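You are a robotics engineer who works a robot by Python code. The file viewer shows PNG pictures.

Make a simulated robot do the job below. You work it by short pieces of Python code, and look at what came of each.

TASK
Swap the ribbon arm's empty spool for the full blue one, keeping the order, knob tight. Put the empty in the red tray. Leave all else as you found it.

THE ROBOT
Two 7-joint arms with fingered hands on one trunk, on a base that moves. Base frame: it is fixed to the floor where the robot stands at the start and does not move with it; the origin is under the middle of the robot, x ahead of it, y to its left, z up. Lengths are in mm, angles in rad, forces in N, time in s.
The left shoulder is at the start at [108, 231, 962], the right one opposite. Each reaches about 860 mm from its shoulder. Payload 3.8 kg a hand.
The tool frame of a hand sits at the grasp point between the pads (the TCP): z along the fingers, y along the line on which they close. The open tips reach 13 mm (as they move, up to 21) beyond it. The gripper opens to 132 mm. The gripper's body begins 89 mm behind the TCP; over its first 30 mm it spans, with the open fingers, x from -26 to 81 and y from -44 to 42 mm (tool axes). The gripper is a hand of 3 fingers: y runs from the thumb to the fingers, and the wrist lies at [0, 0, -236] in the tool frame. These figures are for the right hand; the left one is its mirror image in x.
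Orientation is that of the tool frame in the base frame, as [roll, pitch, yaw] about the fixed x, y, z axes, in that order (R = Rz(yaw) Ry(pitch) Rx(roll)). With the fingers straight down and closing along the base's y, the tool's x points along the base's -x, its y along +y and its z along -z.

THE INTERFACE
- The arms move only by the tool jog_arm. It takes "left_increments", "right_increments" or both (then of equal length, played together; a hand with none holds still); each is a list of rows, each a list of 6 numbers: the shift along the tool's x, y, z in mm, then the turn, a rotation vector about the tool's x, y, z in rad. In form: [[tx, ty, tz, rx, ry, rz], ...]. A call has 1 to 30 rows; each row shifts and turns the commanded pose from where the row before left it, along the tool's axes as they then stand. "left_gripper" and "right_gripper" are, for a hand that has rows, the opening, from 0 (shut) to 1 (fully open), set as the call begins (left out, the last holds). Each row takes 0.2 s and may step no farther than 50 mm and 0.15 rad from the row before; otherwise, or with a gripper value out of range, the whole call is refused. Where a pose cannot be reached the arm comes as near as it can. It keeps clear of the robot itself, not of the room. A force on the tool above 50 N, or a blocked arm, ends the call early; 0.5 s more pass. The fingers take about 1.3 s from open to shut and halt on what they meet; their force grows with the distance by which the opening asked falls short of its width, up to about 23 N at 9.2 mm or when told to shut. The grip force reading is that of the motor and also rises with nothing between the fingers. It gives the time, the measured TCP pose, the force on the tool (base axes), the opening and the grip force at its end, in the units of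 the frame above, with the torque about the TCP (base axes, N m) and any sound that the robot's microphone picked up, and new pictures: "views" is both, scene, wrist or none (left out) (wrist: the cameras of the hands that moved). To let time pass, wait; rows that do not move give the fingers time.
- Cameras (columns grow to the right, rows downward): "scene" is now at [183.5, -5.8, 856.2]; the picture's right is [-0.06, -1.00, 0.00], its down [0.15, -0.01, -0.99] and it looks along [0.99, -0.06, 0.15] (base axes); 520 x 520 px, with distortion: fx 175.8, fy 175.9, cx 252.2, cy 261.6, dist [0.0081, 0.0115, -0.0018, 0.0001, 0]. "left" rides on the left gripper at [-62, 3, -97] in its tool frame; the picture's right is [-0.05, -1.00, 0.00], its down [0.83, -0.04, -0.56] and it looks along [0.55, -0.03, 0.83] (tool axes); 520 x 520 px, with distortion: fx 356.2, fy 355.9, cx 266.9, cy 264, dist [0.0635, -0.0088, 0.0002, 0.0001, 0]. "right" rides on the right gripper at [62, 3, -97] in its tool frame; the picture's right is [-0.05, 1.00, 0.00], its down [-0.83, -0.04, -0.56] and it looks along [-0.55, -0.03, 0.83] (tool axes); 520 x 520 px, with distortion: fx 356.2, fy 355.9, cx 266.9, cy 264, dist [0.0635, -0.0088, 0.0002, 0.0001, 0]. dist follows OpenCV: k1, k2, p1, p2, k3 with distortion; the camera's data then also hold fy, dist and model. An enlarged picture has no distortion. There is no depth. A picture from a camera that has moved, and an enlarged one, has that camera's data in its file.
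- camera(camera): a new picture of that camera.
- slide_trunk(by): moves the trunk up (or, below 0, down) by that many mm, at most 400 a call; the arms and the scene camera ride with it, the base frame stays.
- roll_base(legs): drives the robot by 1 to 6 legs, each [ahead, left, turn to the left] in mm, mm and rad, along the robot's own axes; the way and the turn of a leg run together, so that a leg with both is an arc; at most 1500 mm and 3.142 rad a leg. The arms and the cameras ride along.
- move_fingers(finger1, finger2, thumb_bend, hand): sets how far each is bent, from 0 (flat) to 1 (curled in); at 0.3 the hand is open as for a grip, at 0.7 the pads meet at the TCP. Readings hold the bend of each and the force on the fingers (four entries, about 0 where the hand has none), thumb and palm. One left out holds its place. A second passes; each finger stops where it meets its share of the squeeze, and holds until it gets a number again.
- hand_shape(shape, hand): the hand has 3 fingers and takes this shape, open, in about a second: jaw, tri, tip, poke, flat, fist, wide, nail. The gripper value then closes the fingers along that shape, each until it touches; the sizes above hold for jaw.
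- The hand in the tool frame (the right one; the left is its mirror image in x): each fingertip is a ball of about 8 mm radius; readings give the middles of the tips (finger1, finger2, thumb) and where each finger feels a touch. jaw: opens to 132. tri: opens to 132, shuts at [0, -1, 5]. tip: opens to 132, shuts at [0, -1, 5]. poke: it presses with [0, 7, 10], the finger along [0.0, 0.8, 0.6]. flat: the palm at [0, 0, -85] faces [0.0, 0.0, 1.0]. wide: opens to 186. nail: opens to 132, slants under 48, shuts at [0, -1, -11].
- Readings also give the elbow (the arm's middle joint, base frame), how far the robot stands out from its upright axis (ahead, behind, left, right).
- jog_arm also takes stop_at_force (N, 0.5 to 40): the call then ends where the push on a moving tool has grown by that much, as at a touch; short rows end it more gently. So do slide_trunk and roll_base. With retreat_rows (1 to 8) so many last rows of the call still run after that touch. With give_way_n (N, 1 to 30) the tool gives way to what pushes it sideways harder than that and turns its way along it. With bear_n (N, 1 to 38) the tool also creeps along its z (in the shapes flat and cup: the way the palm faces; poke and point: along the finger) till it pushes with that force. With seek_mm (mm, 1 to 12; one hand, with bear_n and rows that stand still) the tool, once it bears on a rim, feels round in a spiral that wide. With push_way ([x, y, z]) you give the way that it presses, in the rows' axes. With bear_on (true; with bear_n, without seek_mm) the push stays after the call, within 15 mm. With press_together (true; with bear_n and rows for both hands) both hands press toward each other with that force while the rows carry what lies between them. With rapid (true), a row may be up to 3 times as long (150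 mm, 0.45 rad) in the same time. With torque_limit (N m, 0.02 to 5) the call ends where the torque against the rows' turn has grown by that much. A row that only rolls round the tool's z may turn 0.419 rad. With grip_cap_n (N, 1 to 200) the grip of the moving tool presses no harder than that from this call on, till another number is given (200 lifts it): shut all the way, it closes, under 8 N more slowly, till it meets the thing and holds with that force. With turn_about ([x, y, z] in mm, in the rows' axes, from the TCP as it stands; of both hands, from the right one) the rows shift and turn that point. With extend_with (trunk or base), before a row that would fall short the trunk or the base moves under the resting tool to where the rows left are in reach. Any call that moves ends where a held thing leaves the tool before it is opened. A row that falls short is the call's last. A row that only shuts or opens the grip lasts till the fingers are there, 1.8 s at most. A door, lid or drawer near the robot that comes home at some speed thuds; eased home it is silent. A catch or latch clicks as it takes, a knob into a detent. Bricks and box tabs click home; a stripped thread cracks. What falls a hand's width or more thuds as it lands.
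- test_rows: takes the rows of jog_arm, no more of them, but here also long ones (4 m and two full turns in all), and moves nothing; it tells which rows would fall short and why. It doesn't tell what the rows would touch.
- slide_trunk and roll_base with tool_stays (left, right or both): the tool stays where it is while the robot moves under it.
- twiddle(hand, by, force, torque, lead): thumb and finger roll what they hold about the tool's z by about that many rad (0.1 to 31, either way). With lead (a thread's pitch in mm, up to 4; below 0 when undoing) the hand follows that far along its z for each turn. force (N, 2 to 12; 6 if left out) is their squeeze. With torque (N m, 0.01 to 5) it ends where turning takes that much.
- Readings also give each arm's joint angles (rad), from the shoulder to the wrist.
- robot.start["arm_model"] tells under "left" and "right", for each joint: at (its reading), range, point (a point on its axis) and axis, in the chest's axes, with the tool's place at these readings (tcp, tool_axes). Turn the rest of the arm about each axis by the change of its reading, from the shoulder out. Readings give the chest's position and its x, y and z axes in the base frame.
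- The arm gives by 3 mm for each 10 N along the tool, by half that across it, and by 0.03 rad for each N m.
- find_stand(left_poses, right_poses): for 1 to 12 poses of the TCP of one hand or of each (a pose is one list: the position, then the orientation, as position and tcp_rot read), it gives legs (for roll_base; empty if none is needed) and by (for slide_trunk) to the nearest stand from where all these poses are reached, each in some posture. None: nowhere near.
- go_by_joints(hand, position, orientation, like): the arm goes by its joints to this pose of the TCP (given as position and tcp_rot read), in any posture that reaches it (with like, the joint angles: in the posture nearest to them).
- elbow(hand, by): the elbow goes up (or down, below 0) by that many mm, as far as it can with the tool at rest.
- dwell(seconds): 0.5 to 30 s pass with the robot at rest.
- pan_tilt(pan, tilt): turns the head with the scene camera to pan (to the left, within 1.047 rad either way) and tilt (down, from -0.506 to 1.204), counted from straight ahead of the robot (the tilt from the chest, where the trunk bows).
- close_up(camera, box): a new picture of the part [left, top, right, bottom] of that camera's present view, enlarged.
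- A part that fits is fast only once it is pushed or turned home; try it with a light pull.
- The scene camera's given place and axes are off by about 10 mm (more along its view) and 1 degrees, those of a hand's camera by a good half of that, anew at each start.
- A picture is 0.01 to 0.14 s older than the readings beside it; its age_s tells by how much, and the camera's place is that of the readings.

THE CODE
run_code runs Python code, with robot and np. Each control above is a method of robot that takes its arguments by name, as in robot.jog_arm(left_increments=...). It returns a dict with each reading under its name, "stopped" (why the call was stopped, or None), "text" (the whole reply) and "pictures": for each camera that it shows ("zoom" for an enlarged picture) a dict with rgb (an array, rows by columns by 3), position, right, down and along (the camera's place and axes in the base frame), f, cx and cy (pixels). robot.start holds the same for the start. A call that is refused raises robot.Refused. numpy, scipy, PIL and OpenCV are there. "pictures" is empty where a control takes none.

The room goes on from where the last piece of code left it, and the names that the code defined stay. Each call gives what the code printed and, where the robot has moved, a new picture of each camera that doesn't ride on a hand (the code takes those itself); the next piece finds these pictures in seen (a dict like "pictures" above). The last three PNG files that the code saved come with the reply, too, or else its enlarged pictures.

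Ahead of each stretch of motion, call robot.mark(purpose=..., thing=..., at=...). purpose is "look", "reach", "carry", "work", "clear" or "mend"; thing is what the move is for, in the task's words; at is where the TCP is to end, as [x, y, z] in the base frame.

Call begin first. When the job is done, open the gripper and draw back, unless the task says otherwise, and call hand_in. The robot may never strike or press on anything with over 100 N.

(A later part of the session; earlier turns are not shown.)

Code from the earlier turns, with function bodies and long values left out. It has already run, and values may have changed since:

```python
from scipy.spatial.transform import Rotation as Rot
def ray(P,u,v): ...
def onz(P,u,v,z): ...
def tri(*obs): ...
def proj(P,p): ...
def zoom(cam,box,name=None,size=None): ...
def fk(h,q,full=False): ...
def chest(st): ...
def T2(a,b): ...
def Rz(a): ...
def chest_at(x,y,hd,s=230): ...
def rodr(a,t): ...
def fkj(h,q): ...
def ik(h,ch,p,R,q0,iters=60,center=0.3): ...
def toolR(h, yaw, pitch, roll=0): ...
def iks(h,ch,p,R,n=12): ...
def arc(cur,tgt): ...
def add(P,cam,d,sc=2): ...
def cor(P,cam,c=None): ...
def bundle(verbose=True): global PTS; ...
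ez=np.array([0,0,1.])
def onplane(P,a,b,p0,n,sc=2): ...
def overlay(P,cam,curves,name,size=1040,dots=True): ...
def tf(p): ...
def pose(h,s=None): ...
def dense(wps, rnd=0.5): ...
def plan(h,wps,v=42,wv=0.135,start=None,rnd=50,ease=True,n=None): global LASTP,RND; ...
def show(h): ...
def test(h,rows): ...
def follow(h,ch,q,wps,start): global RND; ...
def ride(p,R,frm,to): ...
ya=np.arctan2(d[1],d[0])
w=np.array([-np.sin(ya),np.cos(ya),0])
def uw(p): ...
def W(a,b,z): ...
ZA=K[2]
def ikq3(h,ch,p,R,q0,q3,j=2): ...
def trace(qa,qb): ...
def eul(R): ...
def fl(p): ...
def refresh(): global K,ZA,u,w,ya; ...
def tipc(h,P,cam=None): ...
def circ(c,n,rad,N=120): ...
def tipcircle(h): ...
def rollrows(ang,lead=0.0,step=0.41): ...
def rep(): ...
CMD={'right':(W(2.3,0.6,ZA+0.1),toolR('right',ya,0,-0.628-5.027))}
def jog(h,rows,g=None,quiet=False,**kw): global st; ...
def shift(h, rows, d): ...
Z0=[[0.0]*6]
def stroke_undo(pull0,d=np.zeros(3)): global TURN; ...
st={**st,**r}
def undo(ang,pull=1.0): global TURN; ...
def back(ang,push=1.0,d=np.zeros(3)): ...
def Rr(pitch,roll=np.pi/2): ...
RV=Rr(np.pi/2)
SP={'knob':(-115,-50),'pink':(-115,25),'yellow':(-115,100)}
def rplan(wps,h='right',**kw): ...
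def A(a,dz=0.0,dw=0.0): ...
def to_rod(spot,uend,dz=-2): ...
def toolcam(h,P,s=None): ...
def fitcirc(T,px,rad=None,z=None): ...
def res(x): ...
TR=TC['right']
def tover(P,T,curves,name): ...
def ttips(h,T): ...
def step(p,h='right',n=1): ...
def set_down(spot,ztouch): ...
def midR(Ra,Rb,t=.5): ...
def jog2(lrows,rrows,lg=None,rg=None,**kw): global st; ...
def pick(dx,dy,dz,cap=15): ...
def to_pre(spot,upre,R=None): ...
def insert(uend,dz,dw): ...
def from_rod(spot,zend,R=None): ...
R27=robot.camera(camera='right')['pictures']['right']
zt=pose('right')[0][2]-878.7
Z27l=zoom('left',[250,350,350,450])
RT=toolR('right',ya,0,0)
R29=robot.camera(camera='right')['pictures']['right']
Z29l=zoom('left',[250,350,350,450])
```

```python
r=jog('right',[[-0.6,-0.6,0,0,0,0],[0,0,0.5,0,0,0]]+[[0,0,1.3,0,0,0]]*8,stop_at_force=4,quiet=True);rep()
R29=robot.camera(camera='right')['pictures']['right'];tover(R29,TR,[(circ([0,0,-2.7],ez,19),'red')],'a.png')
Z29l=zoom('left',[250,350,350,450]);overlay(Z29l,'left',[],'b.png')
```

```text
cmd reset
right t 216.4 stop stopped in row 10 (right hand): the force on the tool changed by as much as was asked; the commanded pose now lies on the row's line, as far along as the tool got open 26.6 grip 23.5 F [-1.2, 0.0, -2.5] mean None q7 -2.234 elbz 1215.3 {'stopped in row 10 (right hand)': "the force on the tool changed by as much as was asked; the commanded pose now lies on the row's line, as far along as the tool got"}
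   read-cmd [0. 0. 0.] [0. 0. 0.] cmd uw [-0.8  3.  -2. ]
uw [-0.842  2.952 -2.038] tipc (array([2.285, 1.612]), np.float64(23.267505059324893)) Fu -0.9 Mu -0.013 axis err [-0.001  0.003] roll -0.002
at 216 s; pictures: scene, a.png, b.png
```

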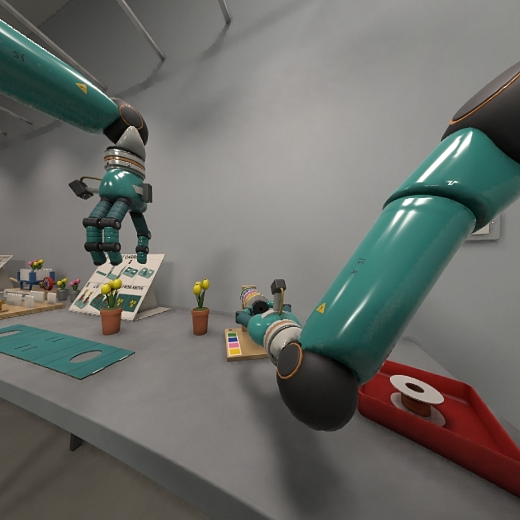

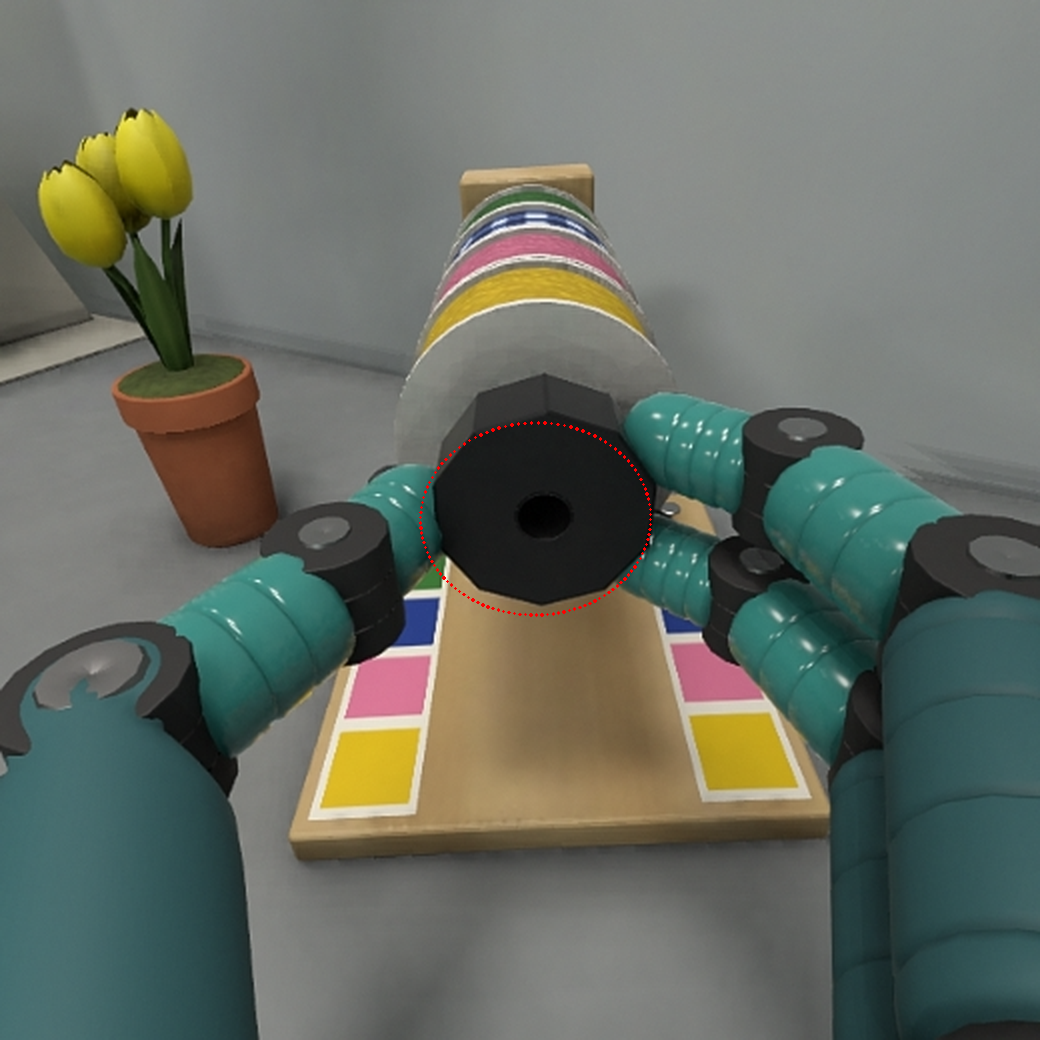

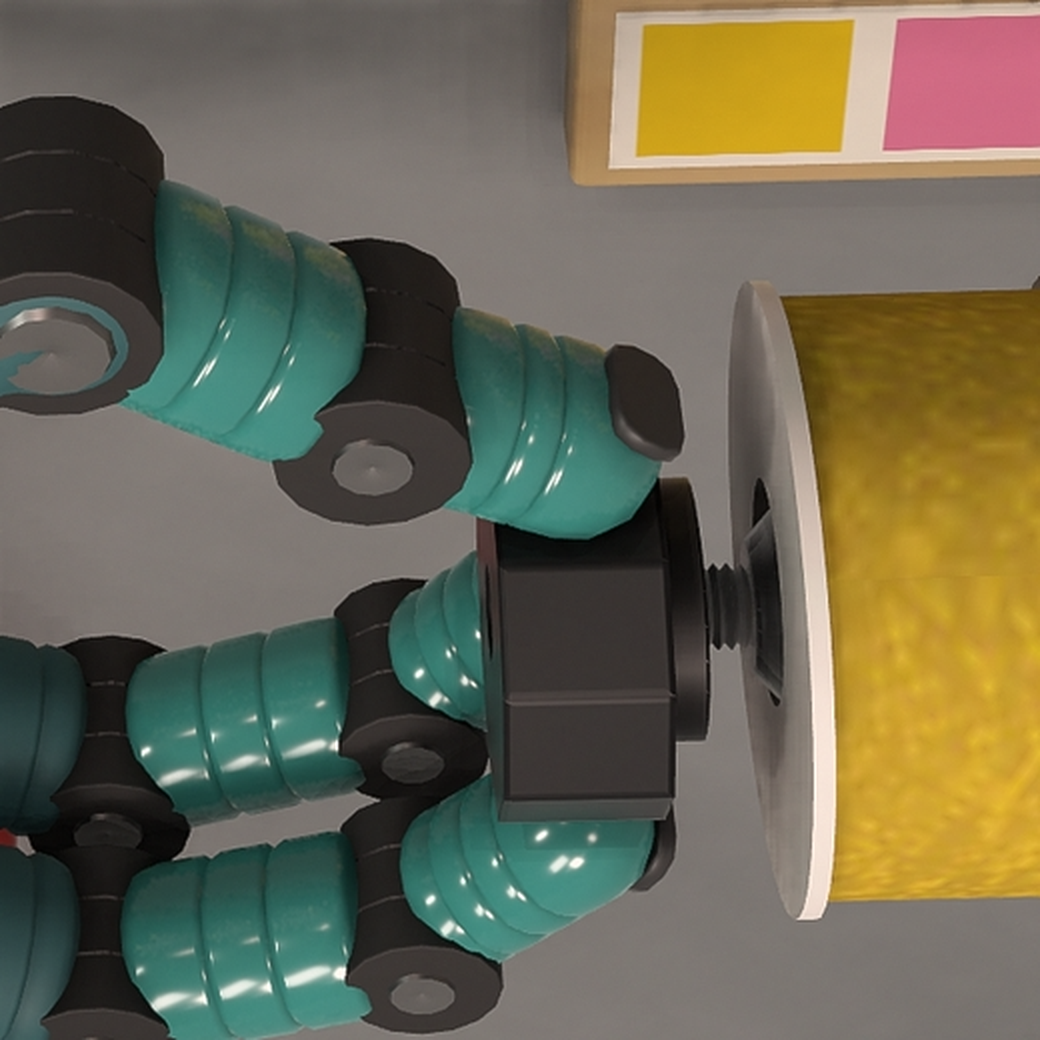

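```python
def screwrows(ang,c=(0,0),lead=1.25,push=0.0,step=0.41):
    rows=rollrows(ang,lead,step);c=np.array([c[0],c[1],0.])
    for i,x in enumerate(rows):
        t=c-Rz(x[5])@c;x[0]+=float(t[0]);x[1]+=float(t[1])
    rows[0][2]+=push
    return rows
cK=(1.6,1.4);ON=0.0
AXK=CMD['right'][0]+CMD['right'][1]@np.array([cK[0],cK[1],0])-0.3*ez;print(uw(AXK))
rows=[[-0.3,0,0.8,0,0,0]]+screwrows(5.027,cK,step=0.33)
r=jog('right',rows,torque_limit=0.3,quiet=True);rep();ON+=5.027
R29=robot.camera(camera='right')['pictures']['right'];tover(R29,TR,[(circ([0,0,-2.7],ez,19),'red')],'a.png')
Z29l=zoom('left',[250,350,350,450]);overlay(Z29l,'left',[],'b.png')
```

```text
[-0.849  1.555 -0.735]
right t 220.4 stop None open 26.4 grip 23.3 F [-4.8, 0.5, 0.8] mean None q7 1.452 elbz 903.8 
   read-cmd [-1.2 -2.   1.5] [ 0.006 -0.001 -0.005] cmd uw [ 1.   0.5 -2.6]
uw [-0.246 -1.557 -1.038] tipc (array([2.505, 1.551]), np.float64(23.233296113644222)) Fu -4.0 Mu -0.037 axis err [-0.007  0.001] roll -1.253
at 220 s; pictures: scene, a.png, b.png
```

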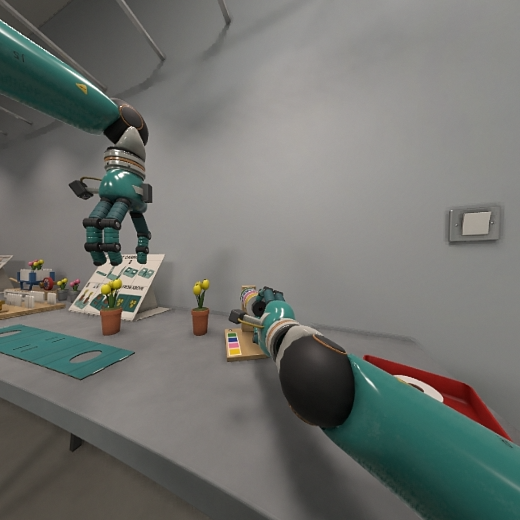

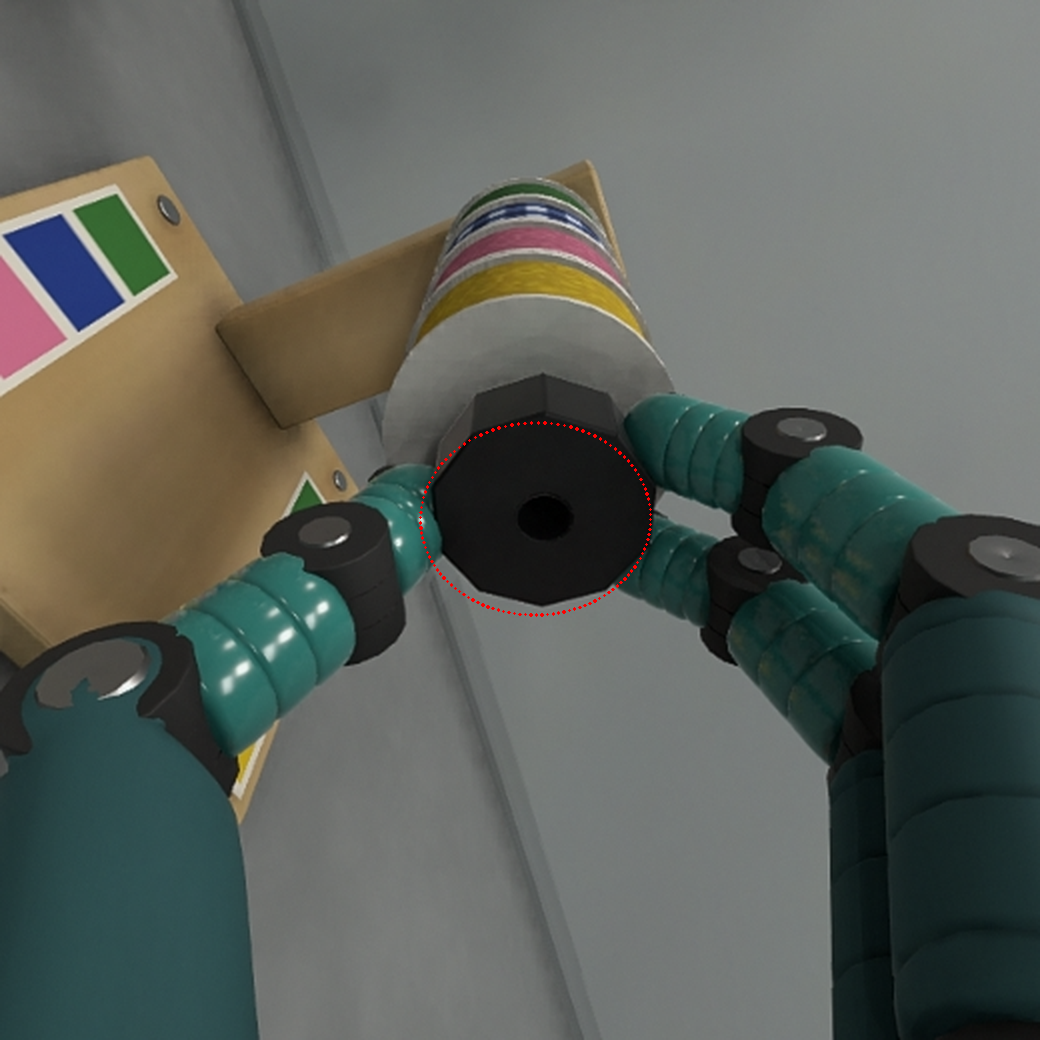

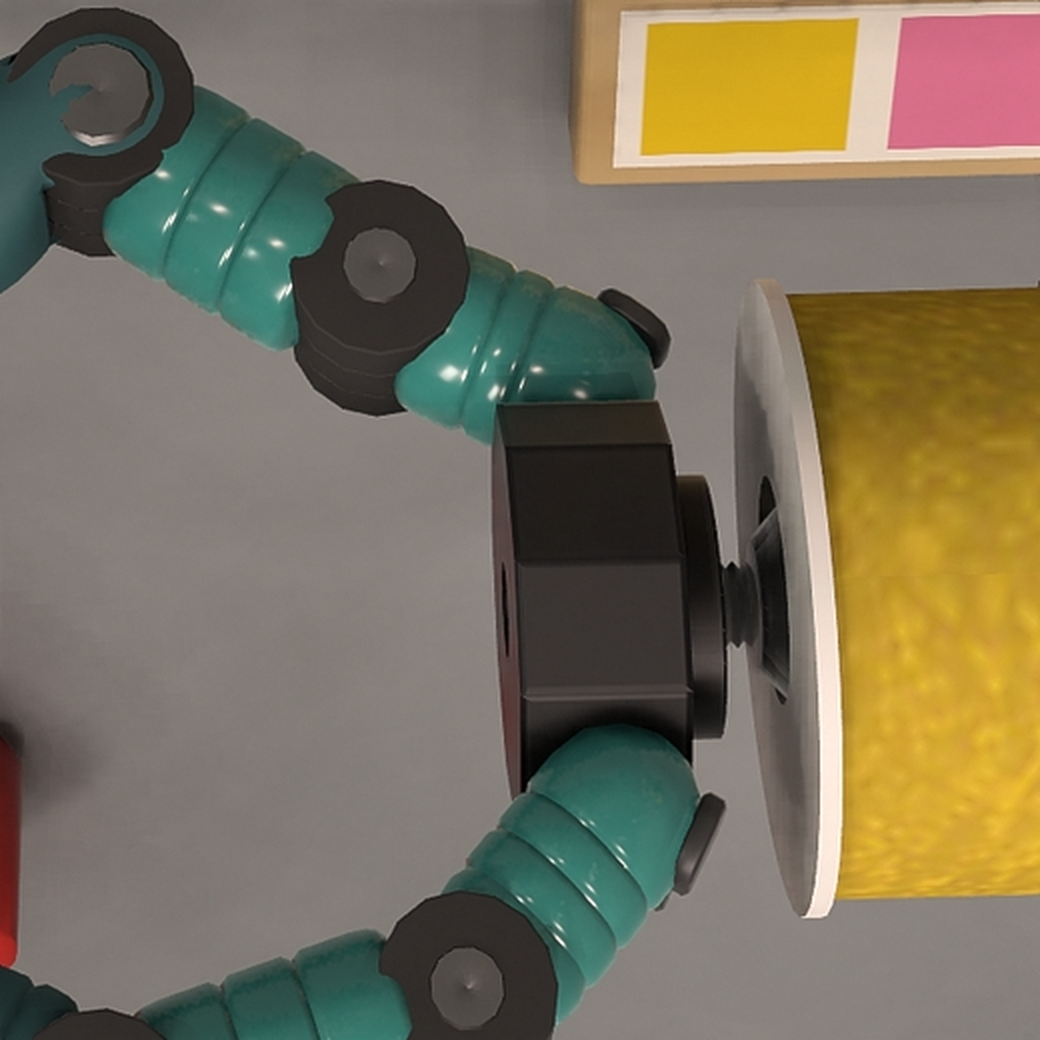

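```python
def rewind(ang,uu):
    d=W(uu,1.2,ZA-0.5)-CMD['right'][0]
    return jog('right',Z0+shift('right',rollrows(-ang),d),0.39,quiet=True)
uu=0.6
for k in range(3):
    rewind(5.027,uu)
    r=jog('right',Z0+screwrows(5.027),0.0,torque_limit=0.2,quiet=True);rep();ON+=5.027;uu+=1.0
    if r['stopped']: break
R30=robot.camera(camera='right')['pictures']['right'];tover(R30,TR,[(circ([0,0,-2.7],ez,19),'red')],'a.png')
Z30l=zoom('left',[250,350,350,450]);overlay(Z30l,'left',[],'b.png');print(ON)
```

```text
right t 225.2 stop None open 51.2 grip 0.0 F [0.8, -0.8, 0.3] mean None q7 -2.262 elbz 1216.6 
   read-cmd [ 0.6 -0.2 -0.3] [-0.002  0.001 -0.004] cmd uw [ 0.6  1.2 -0.5]
right t 229.7 stop None open 28.5 grip 23.1 F [-1.7, -2.8, -1.3] mean None q7 1.433 elbz 903.9 
   read-cmd [ 1.6  0.5 -0.1] [0.003 0.001 0.001] cmd uw [ 1.6  1.2 -0.5]
uw [ 3.177  1.67  -0.638] tipc (array([-0.375,  1.165]), np.float64(22.965544068453884)) Fu 0.5 Mu -0.048 axis err [-0.001  0.001] roll -1.257
right t 234.0 stop None open 51.4 grip 0.0 F [0.4, -0.4, 0.4] mean None q7 -2.246 elbz 1217.7 
   read-cmd [1.2 0.5 1.1] [-0.004  0.001  0.004] cmd uw [ 1.6  1.2 -0.5]
right t 238.4 stop None open 29.6 grip 15.9 F [0.5, -0.9, 1.6] mean None q7 1.445 elbz 903.1 
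   read-cmd [ 1.3 -0.  -0.1] [-0.002  0.001 -0.003] cmd uw [ 2.6  1.2 -0.5]
uw [ 3.852  1.196 -0.638] tipc (array([-0.811,  0.856]), np.float64(23.67402133797632)) Fu 1.0 Mu -0.024 axis err [-0.005  0.004] roll -1.26
right t 242.7 stop None open 51.9 grip 0.0 F [0.0, 0.3, -0.7] mean None q7 -2.248 elbz 1217.3 
   read-cmd [-0.2 -1.  -0.4] [-0.008  0.     0.005] cmd uw [ 2.6  1.2 -0.5]
right t 246.9 stop None open 29.7 grip 23.1 F [-1.6, -2.0, -2.1] mean None q7 1.433 elbz 906.1 
   read-cmd [ 0.9 -1.3 -0.2] [ 0.002  0.003 -0.003] cmd uw [ 3.6  1.2 -0.5]
uw [ 4.541 -0.059 -0.738] tipc (array([1.439, 1.203]), np.float64(23.235550912271012)) Fu 0.1 Mu -0.04 axis err [-0.004 -0.   ] roll -1.259
20.108
at 247 s; pictures: scene, a.png, b.png
```

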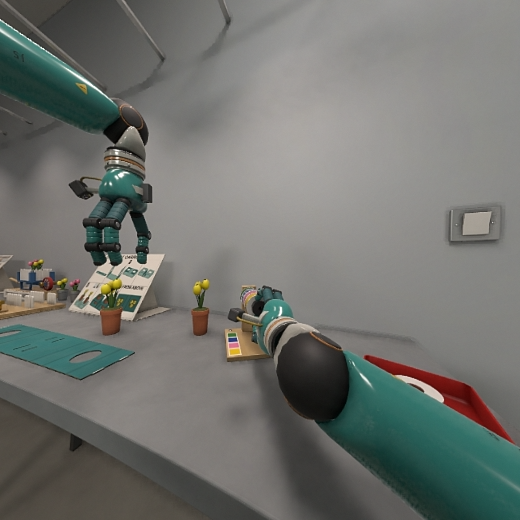

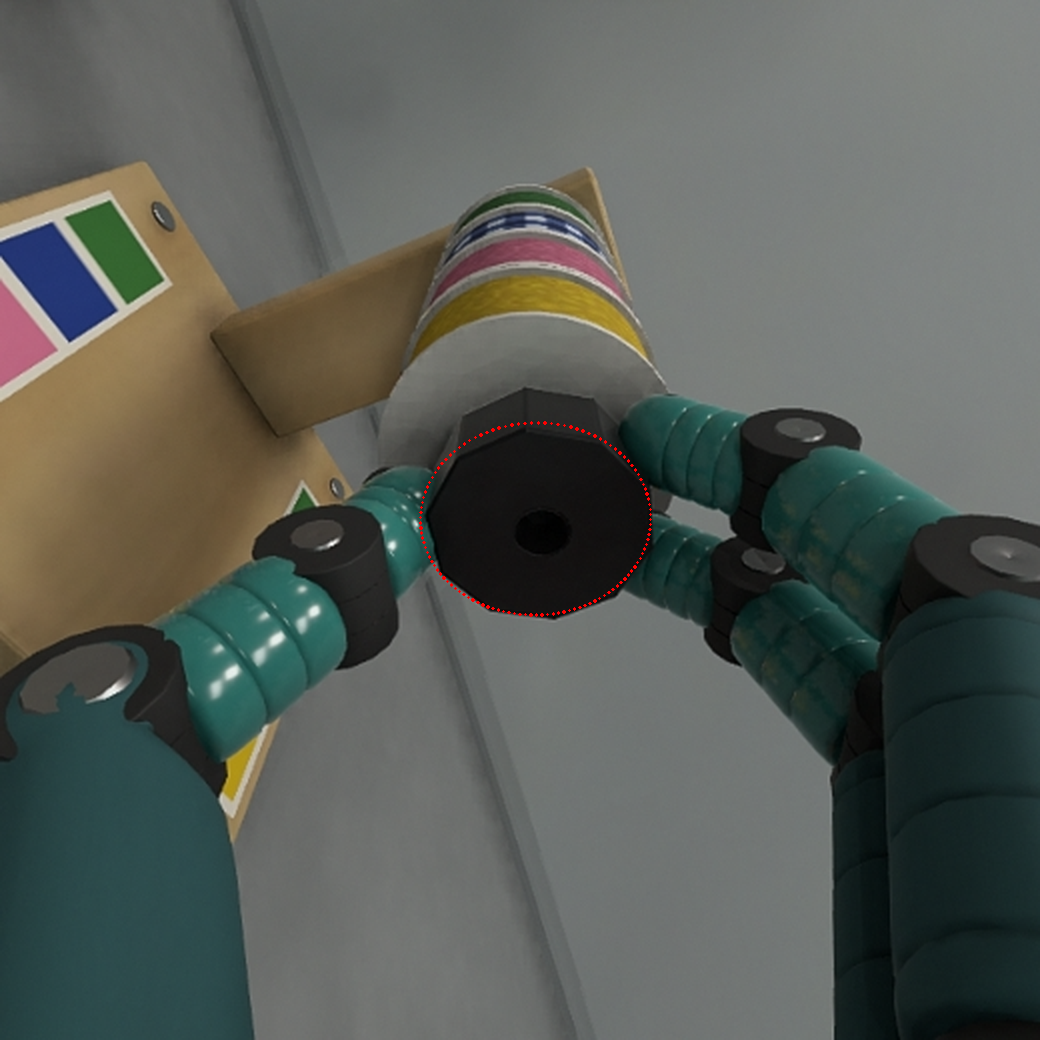

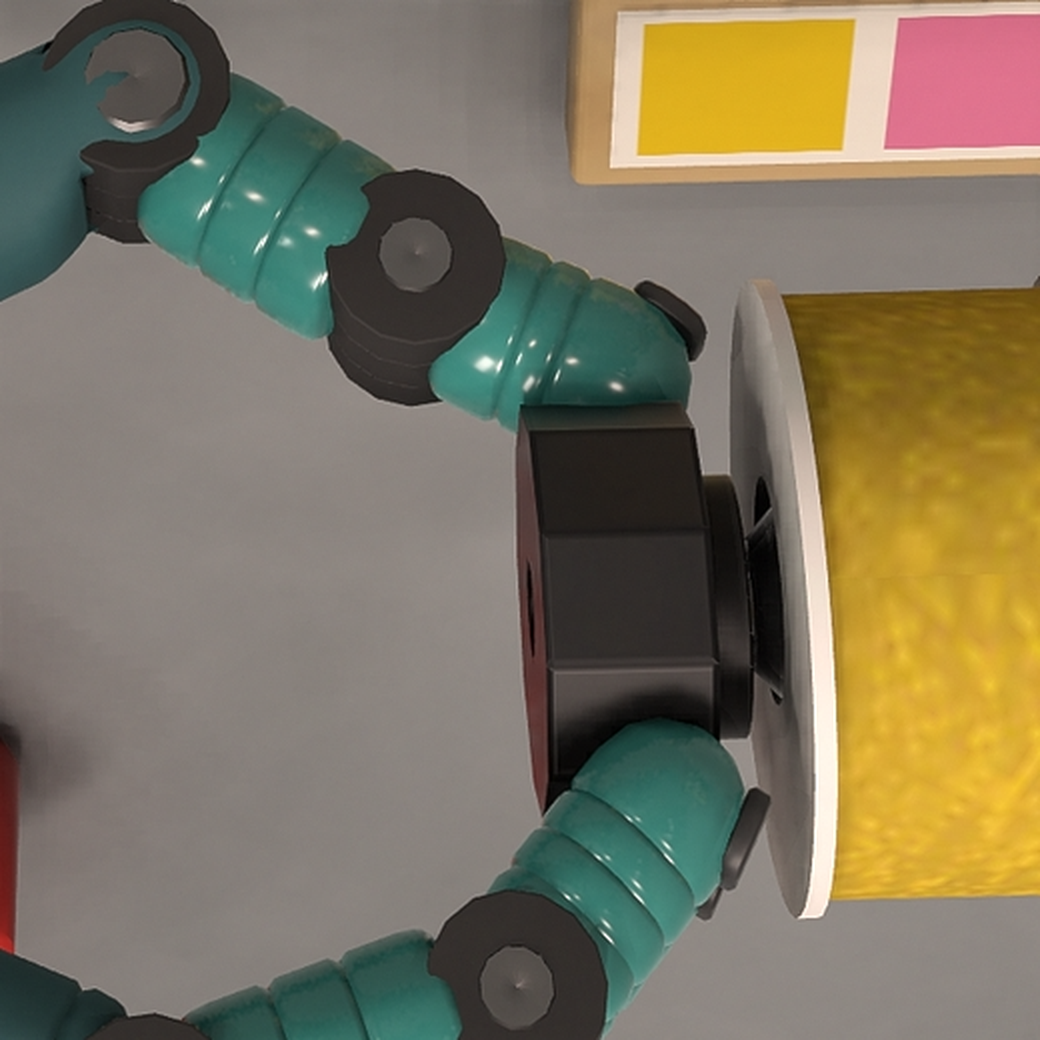

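```python
rewind(5.157,3.3)
r=jog('right',Z0,0.0,quiet=True)
rows=[[0,0,1.25*x/2/np.pi,0,0,x] for x in [0.15]+[0.3]*7+[0.17]*17]
roll0=pose('right')[1]
r=jog('right',rows,torque_limit=0.14,quiet=True);rep()
R31=robot.camera(camera='right')['pictures']['right'];tover(R31,TR,[(circ([0,0,-2.7],ez,19),'red')],'a.png')
Z31l=zoom('left',[250,350,350,450]);overlay(Z31l,'left',[],'b.png')
```

```text
right t 251.2 stop None open 52.1 grip 0.0 F [-0.2, 0.5, -0.2] mean None q7 -2.335 elbz 1222.1 
   read-cmd [ 1.7 -0.7  0.6] [-0.004  0.001  0.005] cmd uw [ 3.3  1.2 -0.5]
right t 252.9 stop None open 29.8 grip 23.2 F [2.3, 0.9, 0.3] mean [0.46, -0.05, 0.14] q7 -2.332 elbz 1222.1 
   read-cmd [2.8 0.3 0.1] [ 0.001 -0.002  0.003] cmd uw [ 3.3  1.2 -0.5]
cmd reset
right t 258.6 stop stopped in row 25 (right hand): the torque grew by the amount asked; the commanded pose is now the measured one open 30.2 grip 23.1 F [-0.3, -0.9, -1.1] mean None q7 1.386 elbz 909.0 {'stopped in row 25 (right hand)': 'the torque grew by the amount asked; the commanded pose is now the measured one'}
   read-cmd [0. 0. 0.] [0. 0. 0.] cmd uw [ 5.3  0.6 -1.3]
uw [ 5.297  0.595 -1.338] tipc (array([-0.835,  0.8  ]), np.float64(24.10198393084953)) Fu 0.4 Mu 0.144 axis err [-0.004  0.005] roll -1.338
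at 259 s; pictures: scene, a.png, b.png
```

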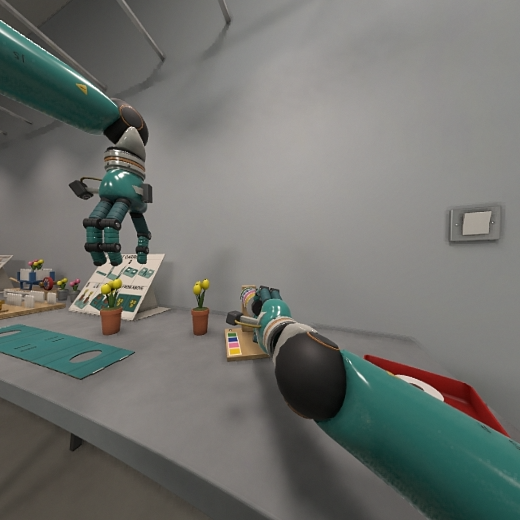

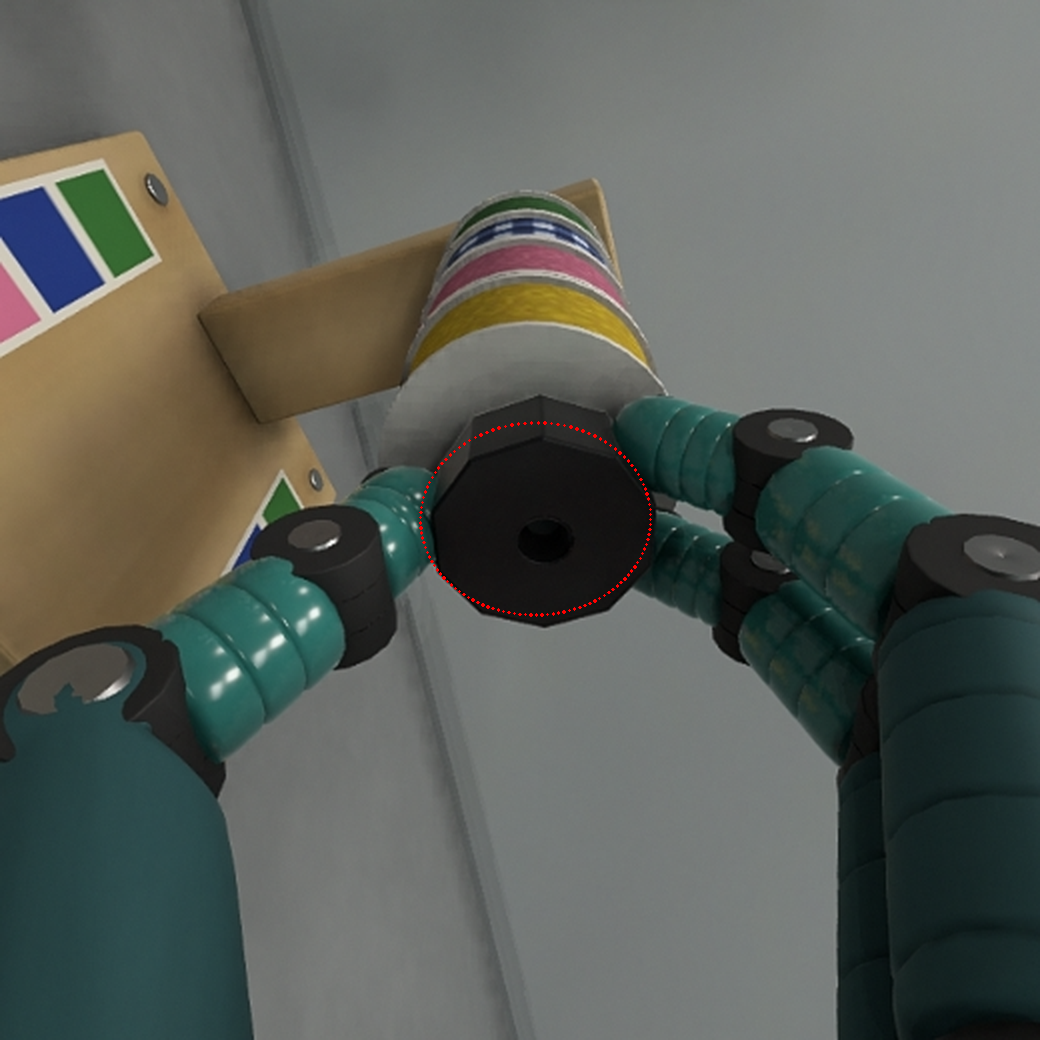

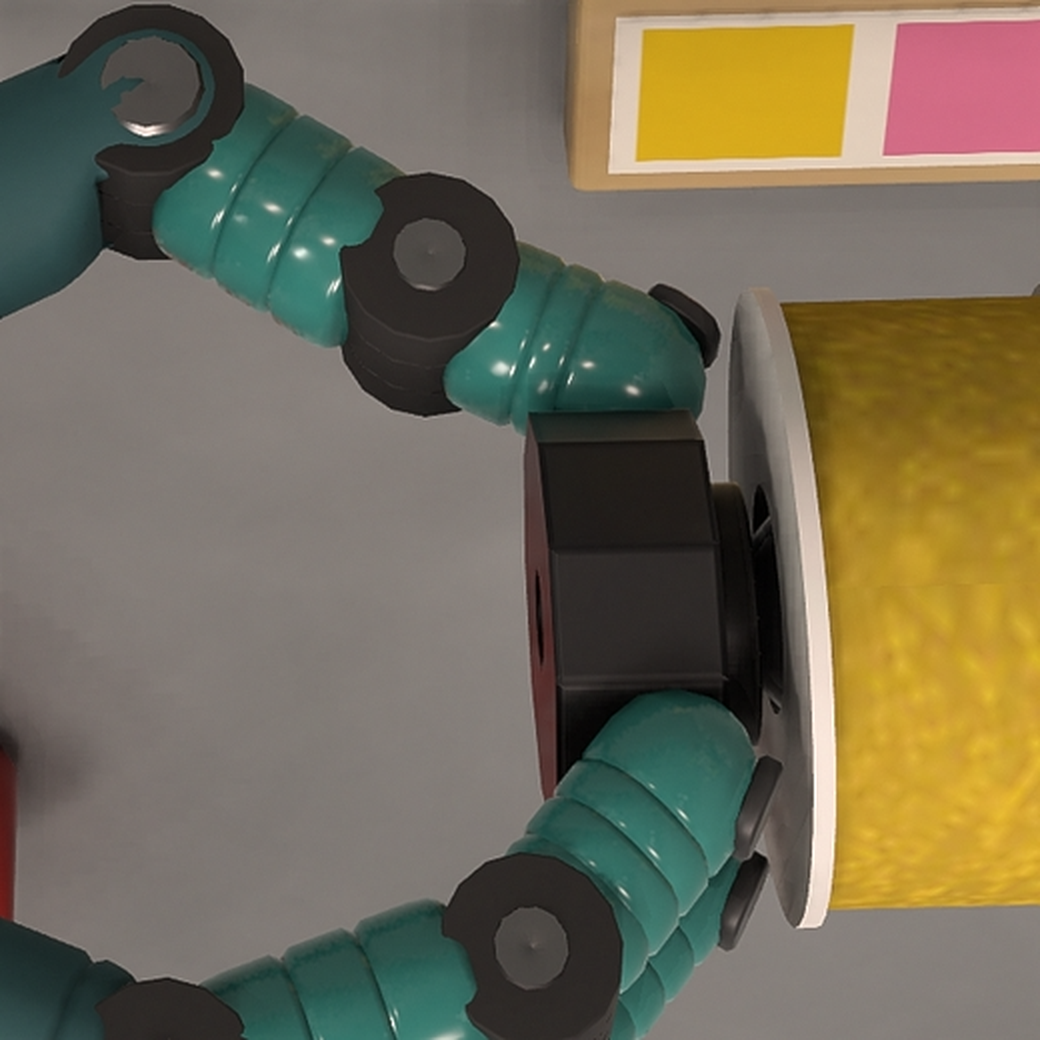

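```python
r=jog('right',[[0,0,0,0,0,0.035]]*4,torque_limit=0.6,quiet=True);rep()
R32=robot.camera(camera='right')['pictures']['right'];tover(R32,TR,[],'a.png')
```

```text
right t 259.8 stop None open 29.1 grip 22.5 F [-0.1, 0.3, 0.1] mean None q7 1.457 elbz 902.5 
   read-cmd [-0.3  0.2  0.1] [-0.007  0.014 -0.001] cmd uw [ 5.3  0.6 -1.3]
uw [ 5.025  0.757 -1.238] tipc (array([-0.826,  1.058]), np.float64(23.879570942289625)) Fu -0.3 Mu -0.207 axis err [-0.006 -0.001] roll -1.213
at 260 s; pictures: scene, a.png
```

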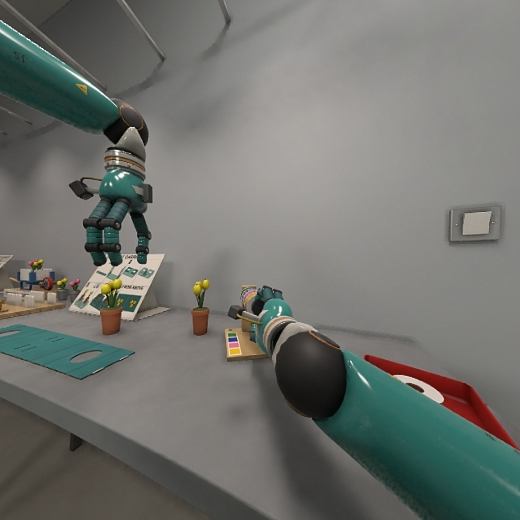

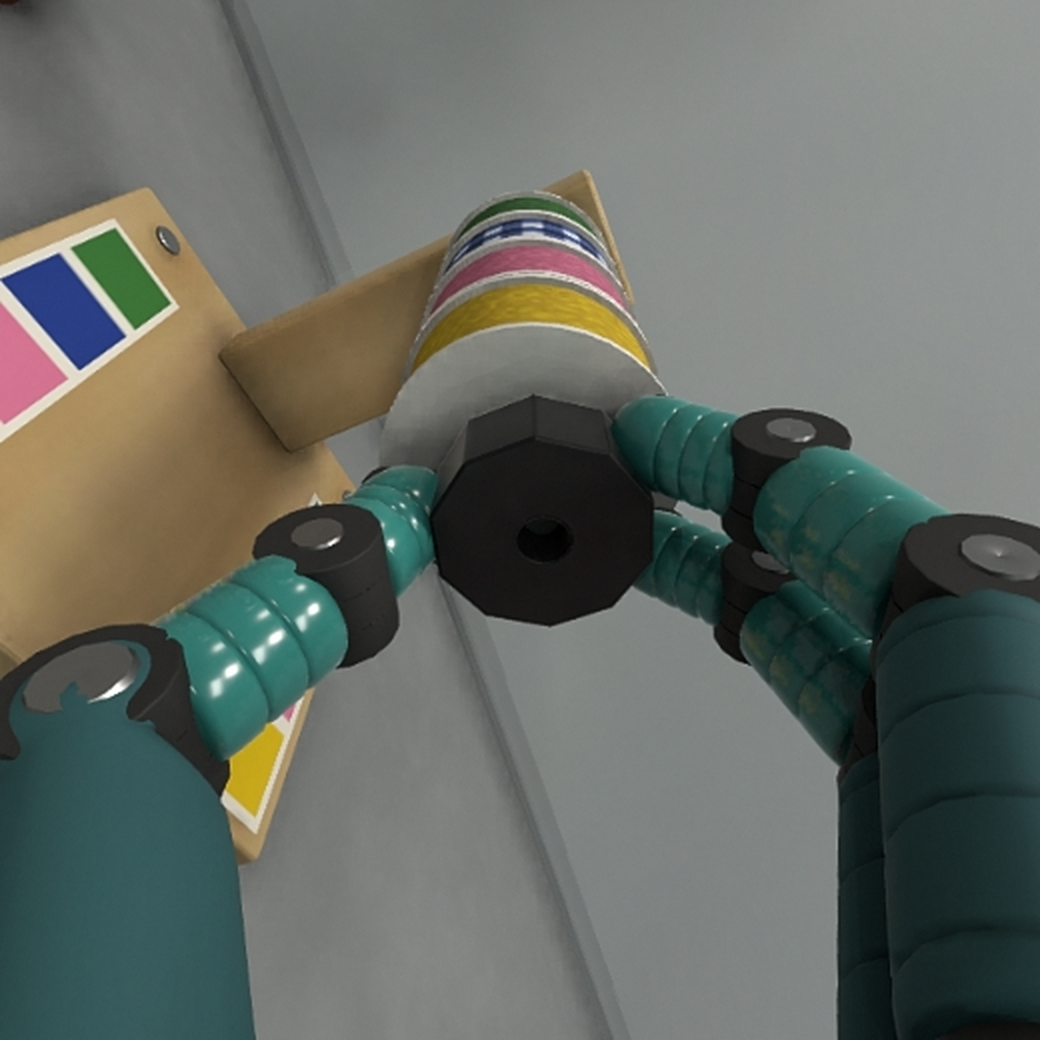

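```python
r=jog('right',[[0,0,0,0,0,0.035]]*5,torque_limit=0.35,quiet=True);rep()
R33=robot.camera(camera='right')['pictures']['right'];tover(R33,TR,[],'a.png')
```

```text
right t 261.1 stop None open 28.4 grip 23.1 F [1.4, 0.6, 2.8] mean None q7 1.581 elbz 896.5 
   read-cmd [0.6 1.9 0.5] [-0.017  0.014 -0.001] cmd uw [ 5.3  0.6 -1.3]
uw [ 5.863  2.539 -0.838] tipc (array([-2.011,  1.352]), np.float64(23.388582472466233)) Fu 0.7 Mu -0.546 axis err [-0.005  0.005] roll -1.045
at 261 s; pictures: scene, a.png
```

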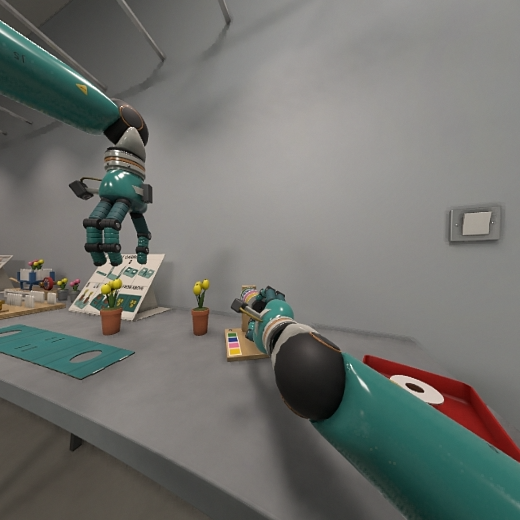

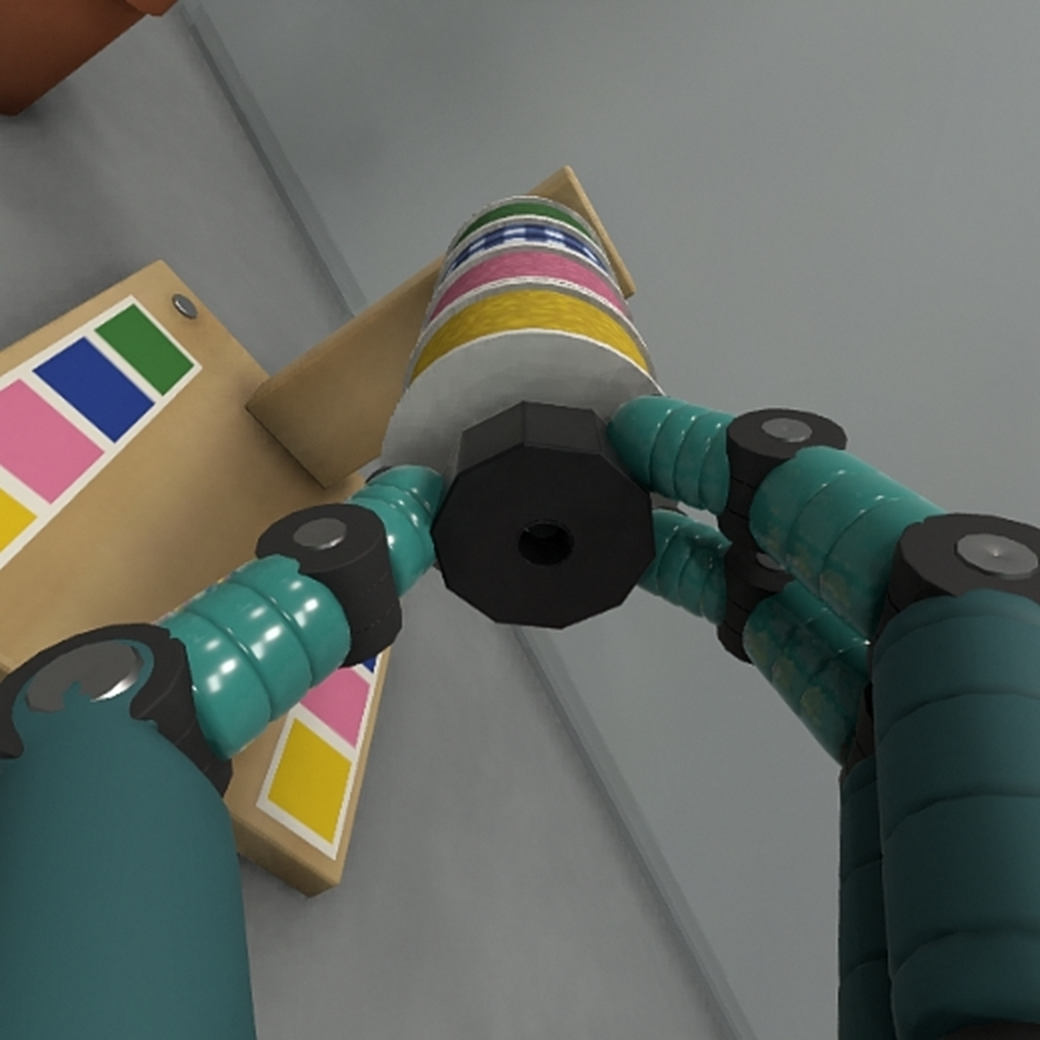

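```python
Rn=CMD['right'][1];pe=W(-70,-130,1070)
robot.mark(purpose="clear",thing="knob",at=fl(pe))
rows=Z0+rplan([(W(-45,0.6,ZA),Rn),(pe,Rz(0.15)@Rot.from_rotvec(0.25*w).as_matrix()@Rn)],v=30,rnd=25)
test('right',rows)
r=jog('right',rows,0.8)
SF=robot.camera(camera='scene')['pictures']['scene']
ZF=zoom('scene',[205,272,305,372],'a.png',1040)
ZFl=zoom('left',[280,320,470,510],'b.png',1040)
ZF2=zoom('scene',[0,230,230,460],'c.png',1040)
```

```text
9 every row is in reach
right fingertips at the last pose, as now bent (base frame): [[993.0, -73.0, 1093.0], [980.0, -91.0, 1083.0], [990.0, -58.0, 1052.0]]
right t 264.7 stopped None pos [983.2, -69.6, 1070.8] rot [1.86, -0.519, 0.855] F [0.4, 0.4, 0.9] M [0.02, -0.02, 0.01] open 104.0 grip 0.0
  tips [[12.5, 62.0, 5.2], [-11.8, 61.8, 5.0], [-0.1, -61.8, 3.5]] ff [0.0, 0.0, 0.1, 0.1, 0.0, 0.0] q [0.623, 0.894, -0.302, 2.3, 0.309, -1.079, 1.316] elbow [526.2, 23.6, 995.5]
   {"right joints allow a turn about the tool's z of": [2.793, -5.934]}
   read-cmd [ 1.3 -1.   0.8] [-0.005  0.009  0.001] cmd uw [ -70.  -130.    85.6]
at 265 s; pictures: scene, a.png, b.png, c.png
```

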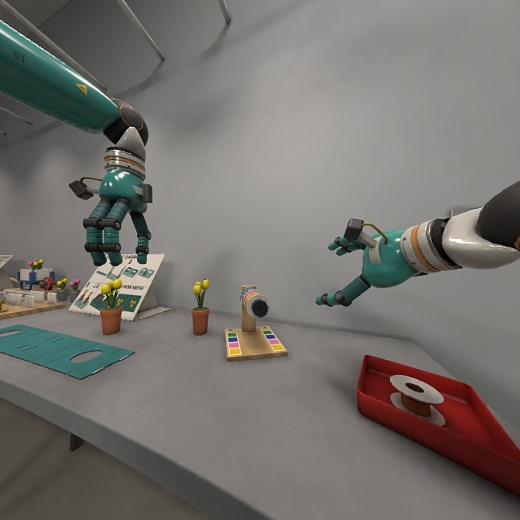

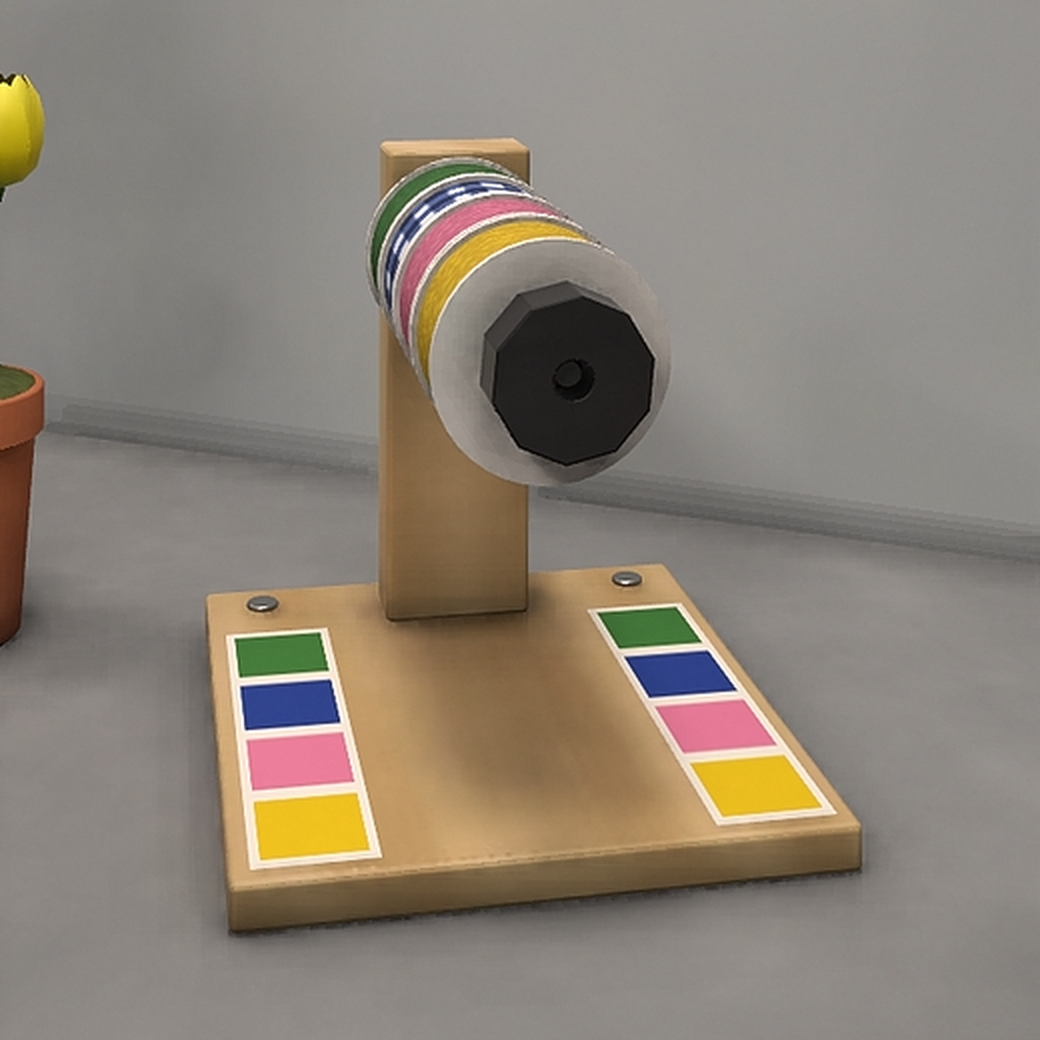

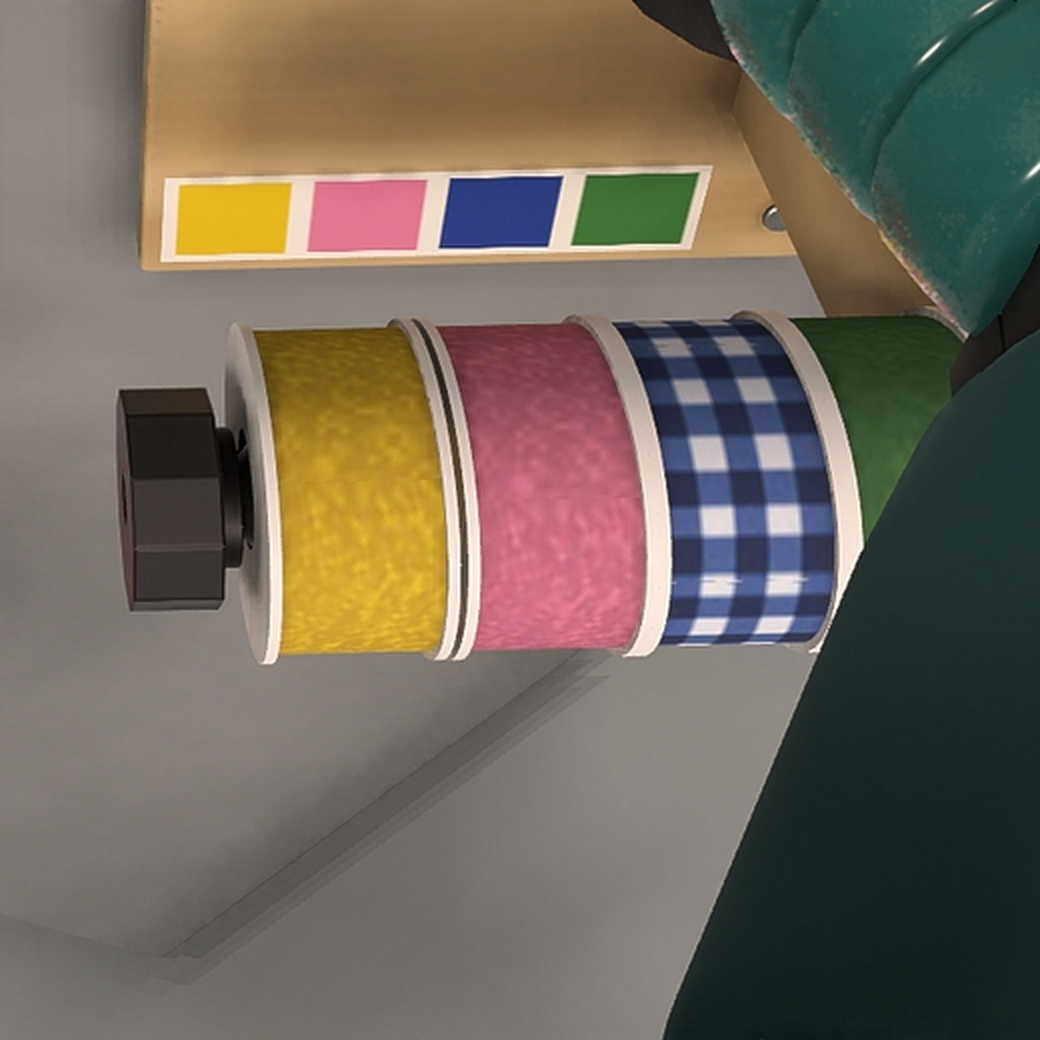

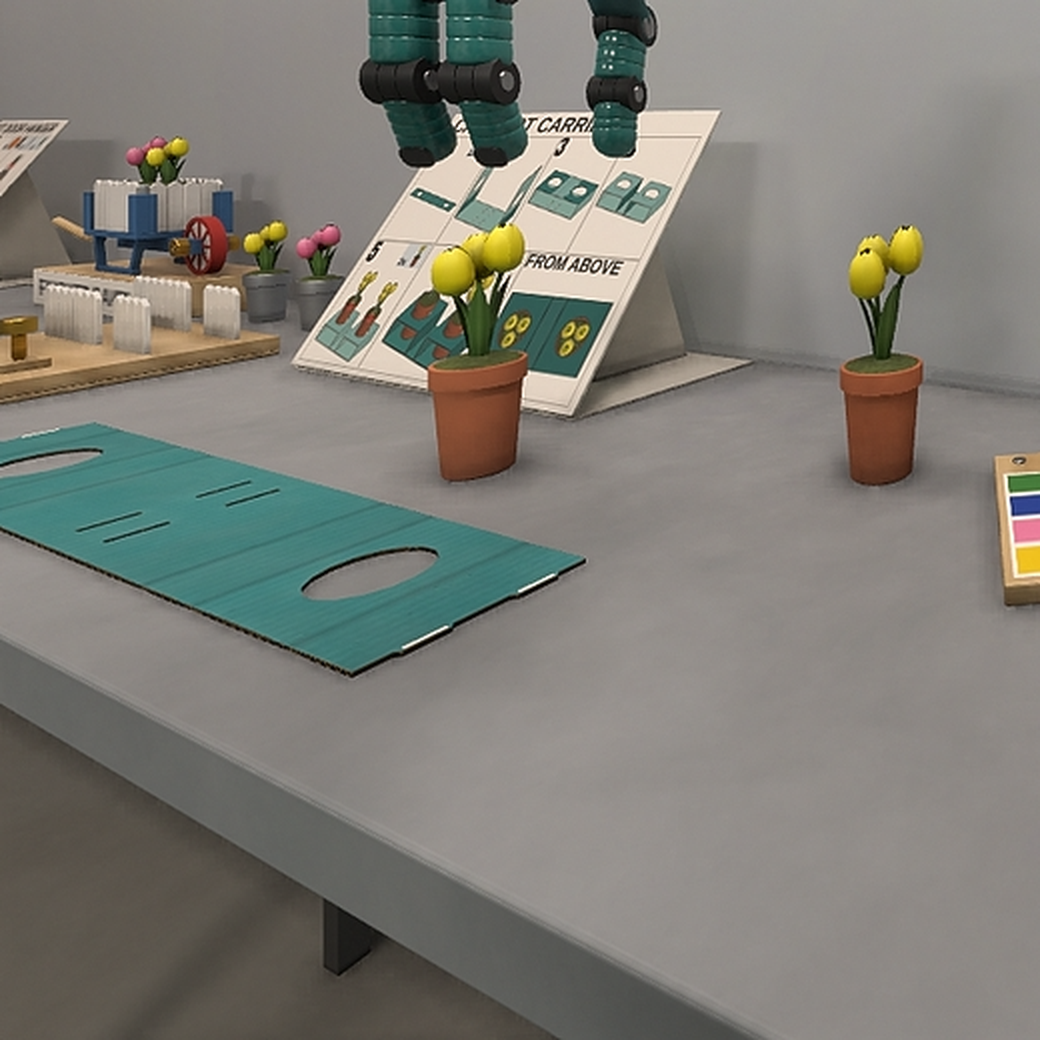

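Request:
hand_in()

```text
Handed in.
```

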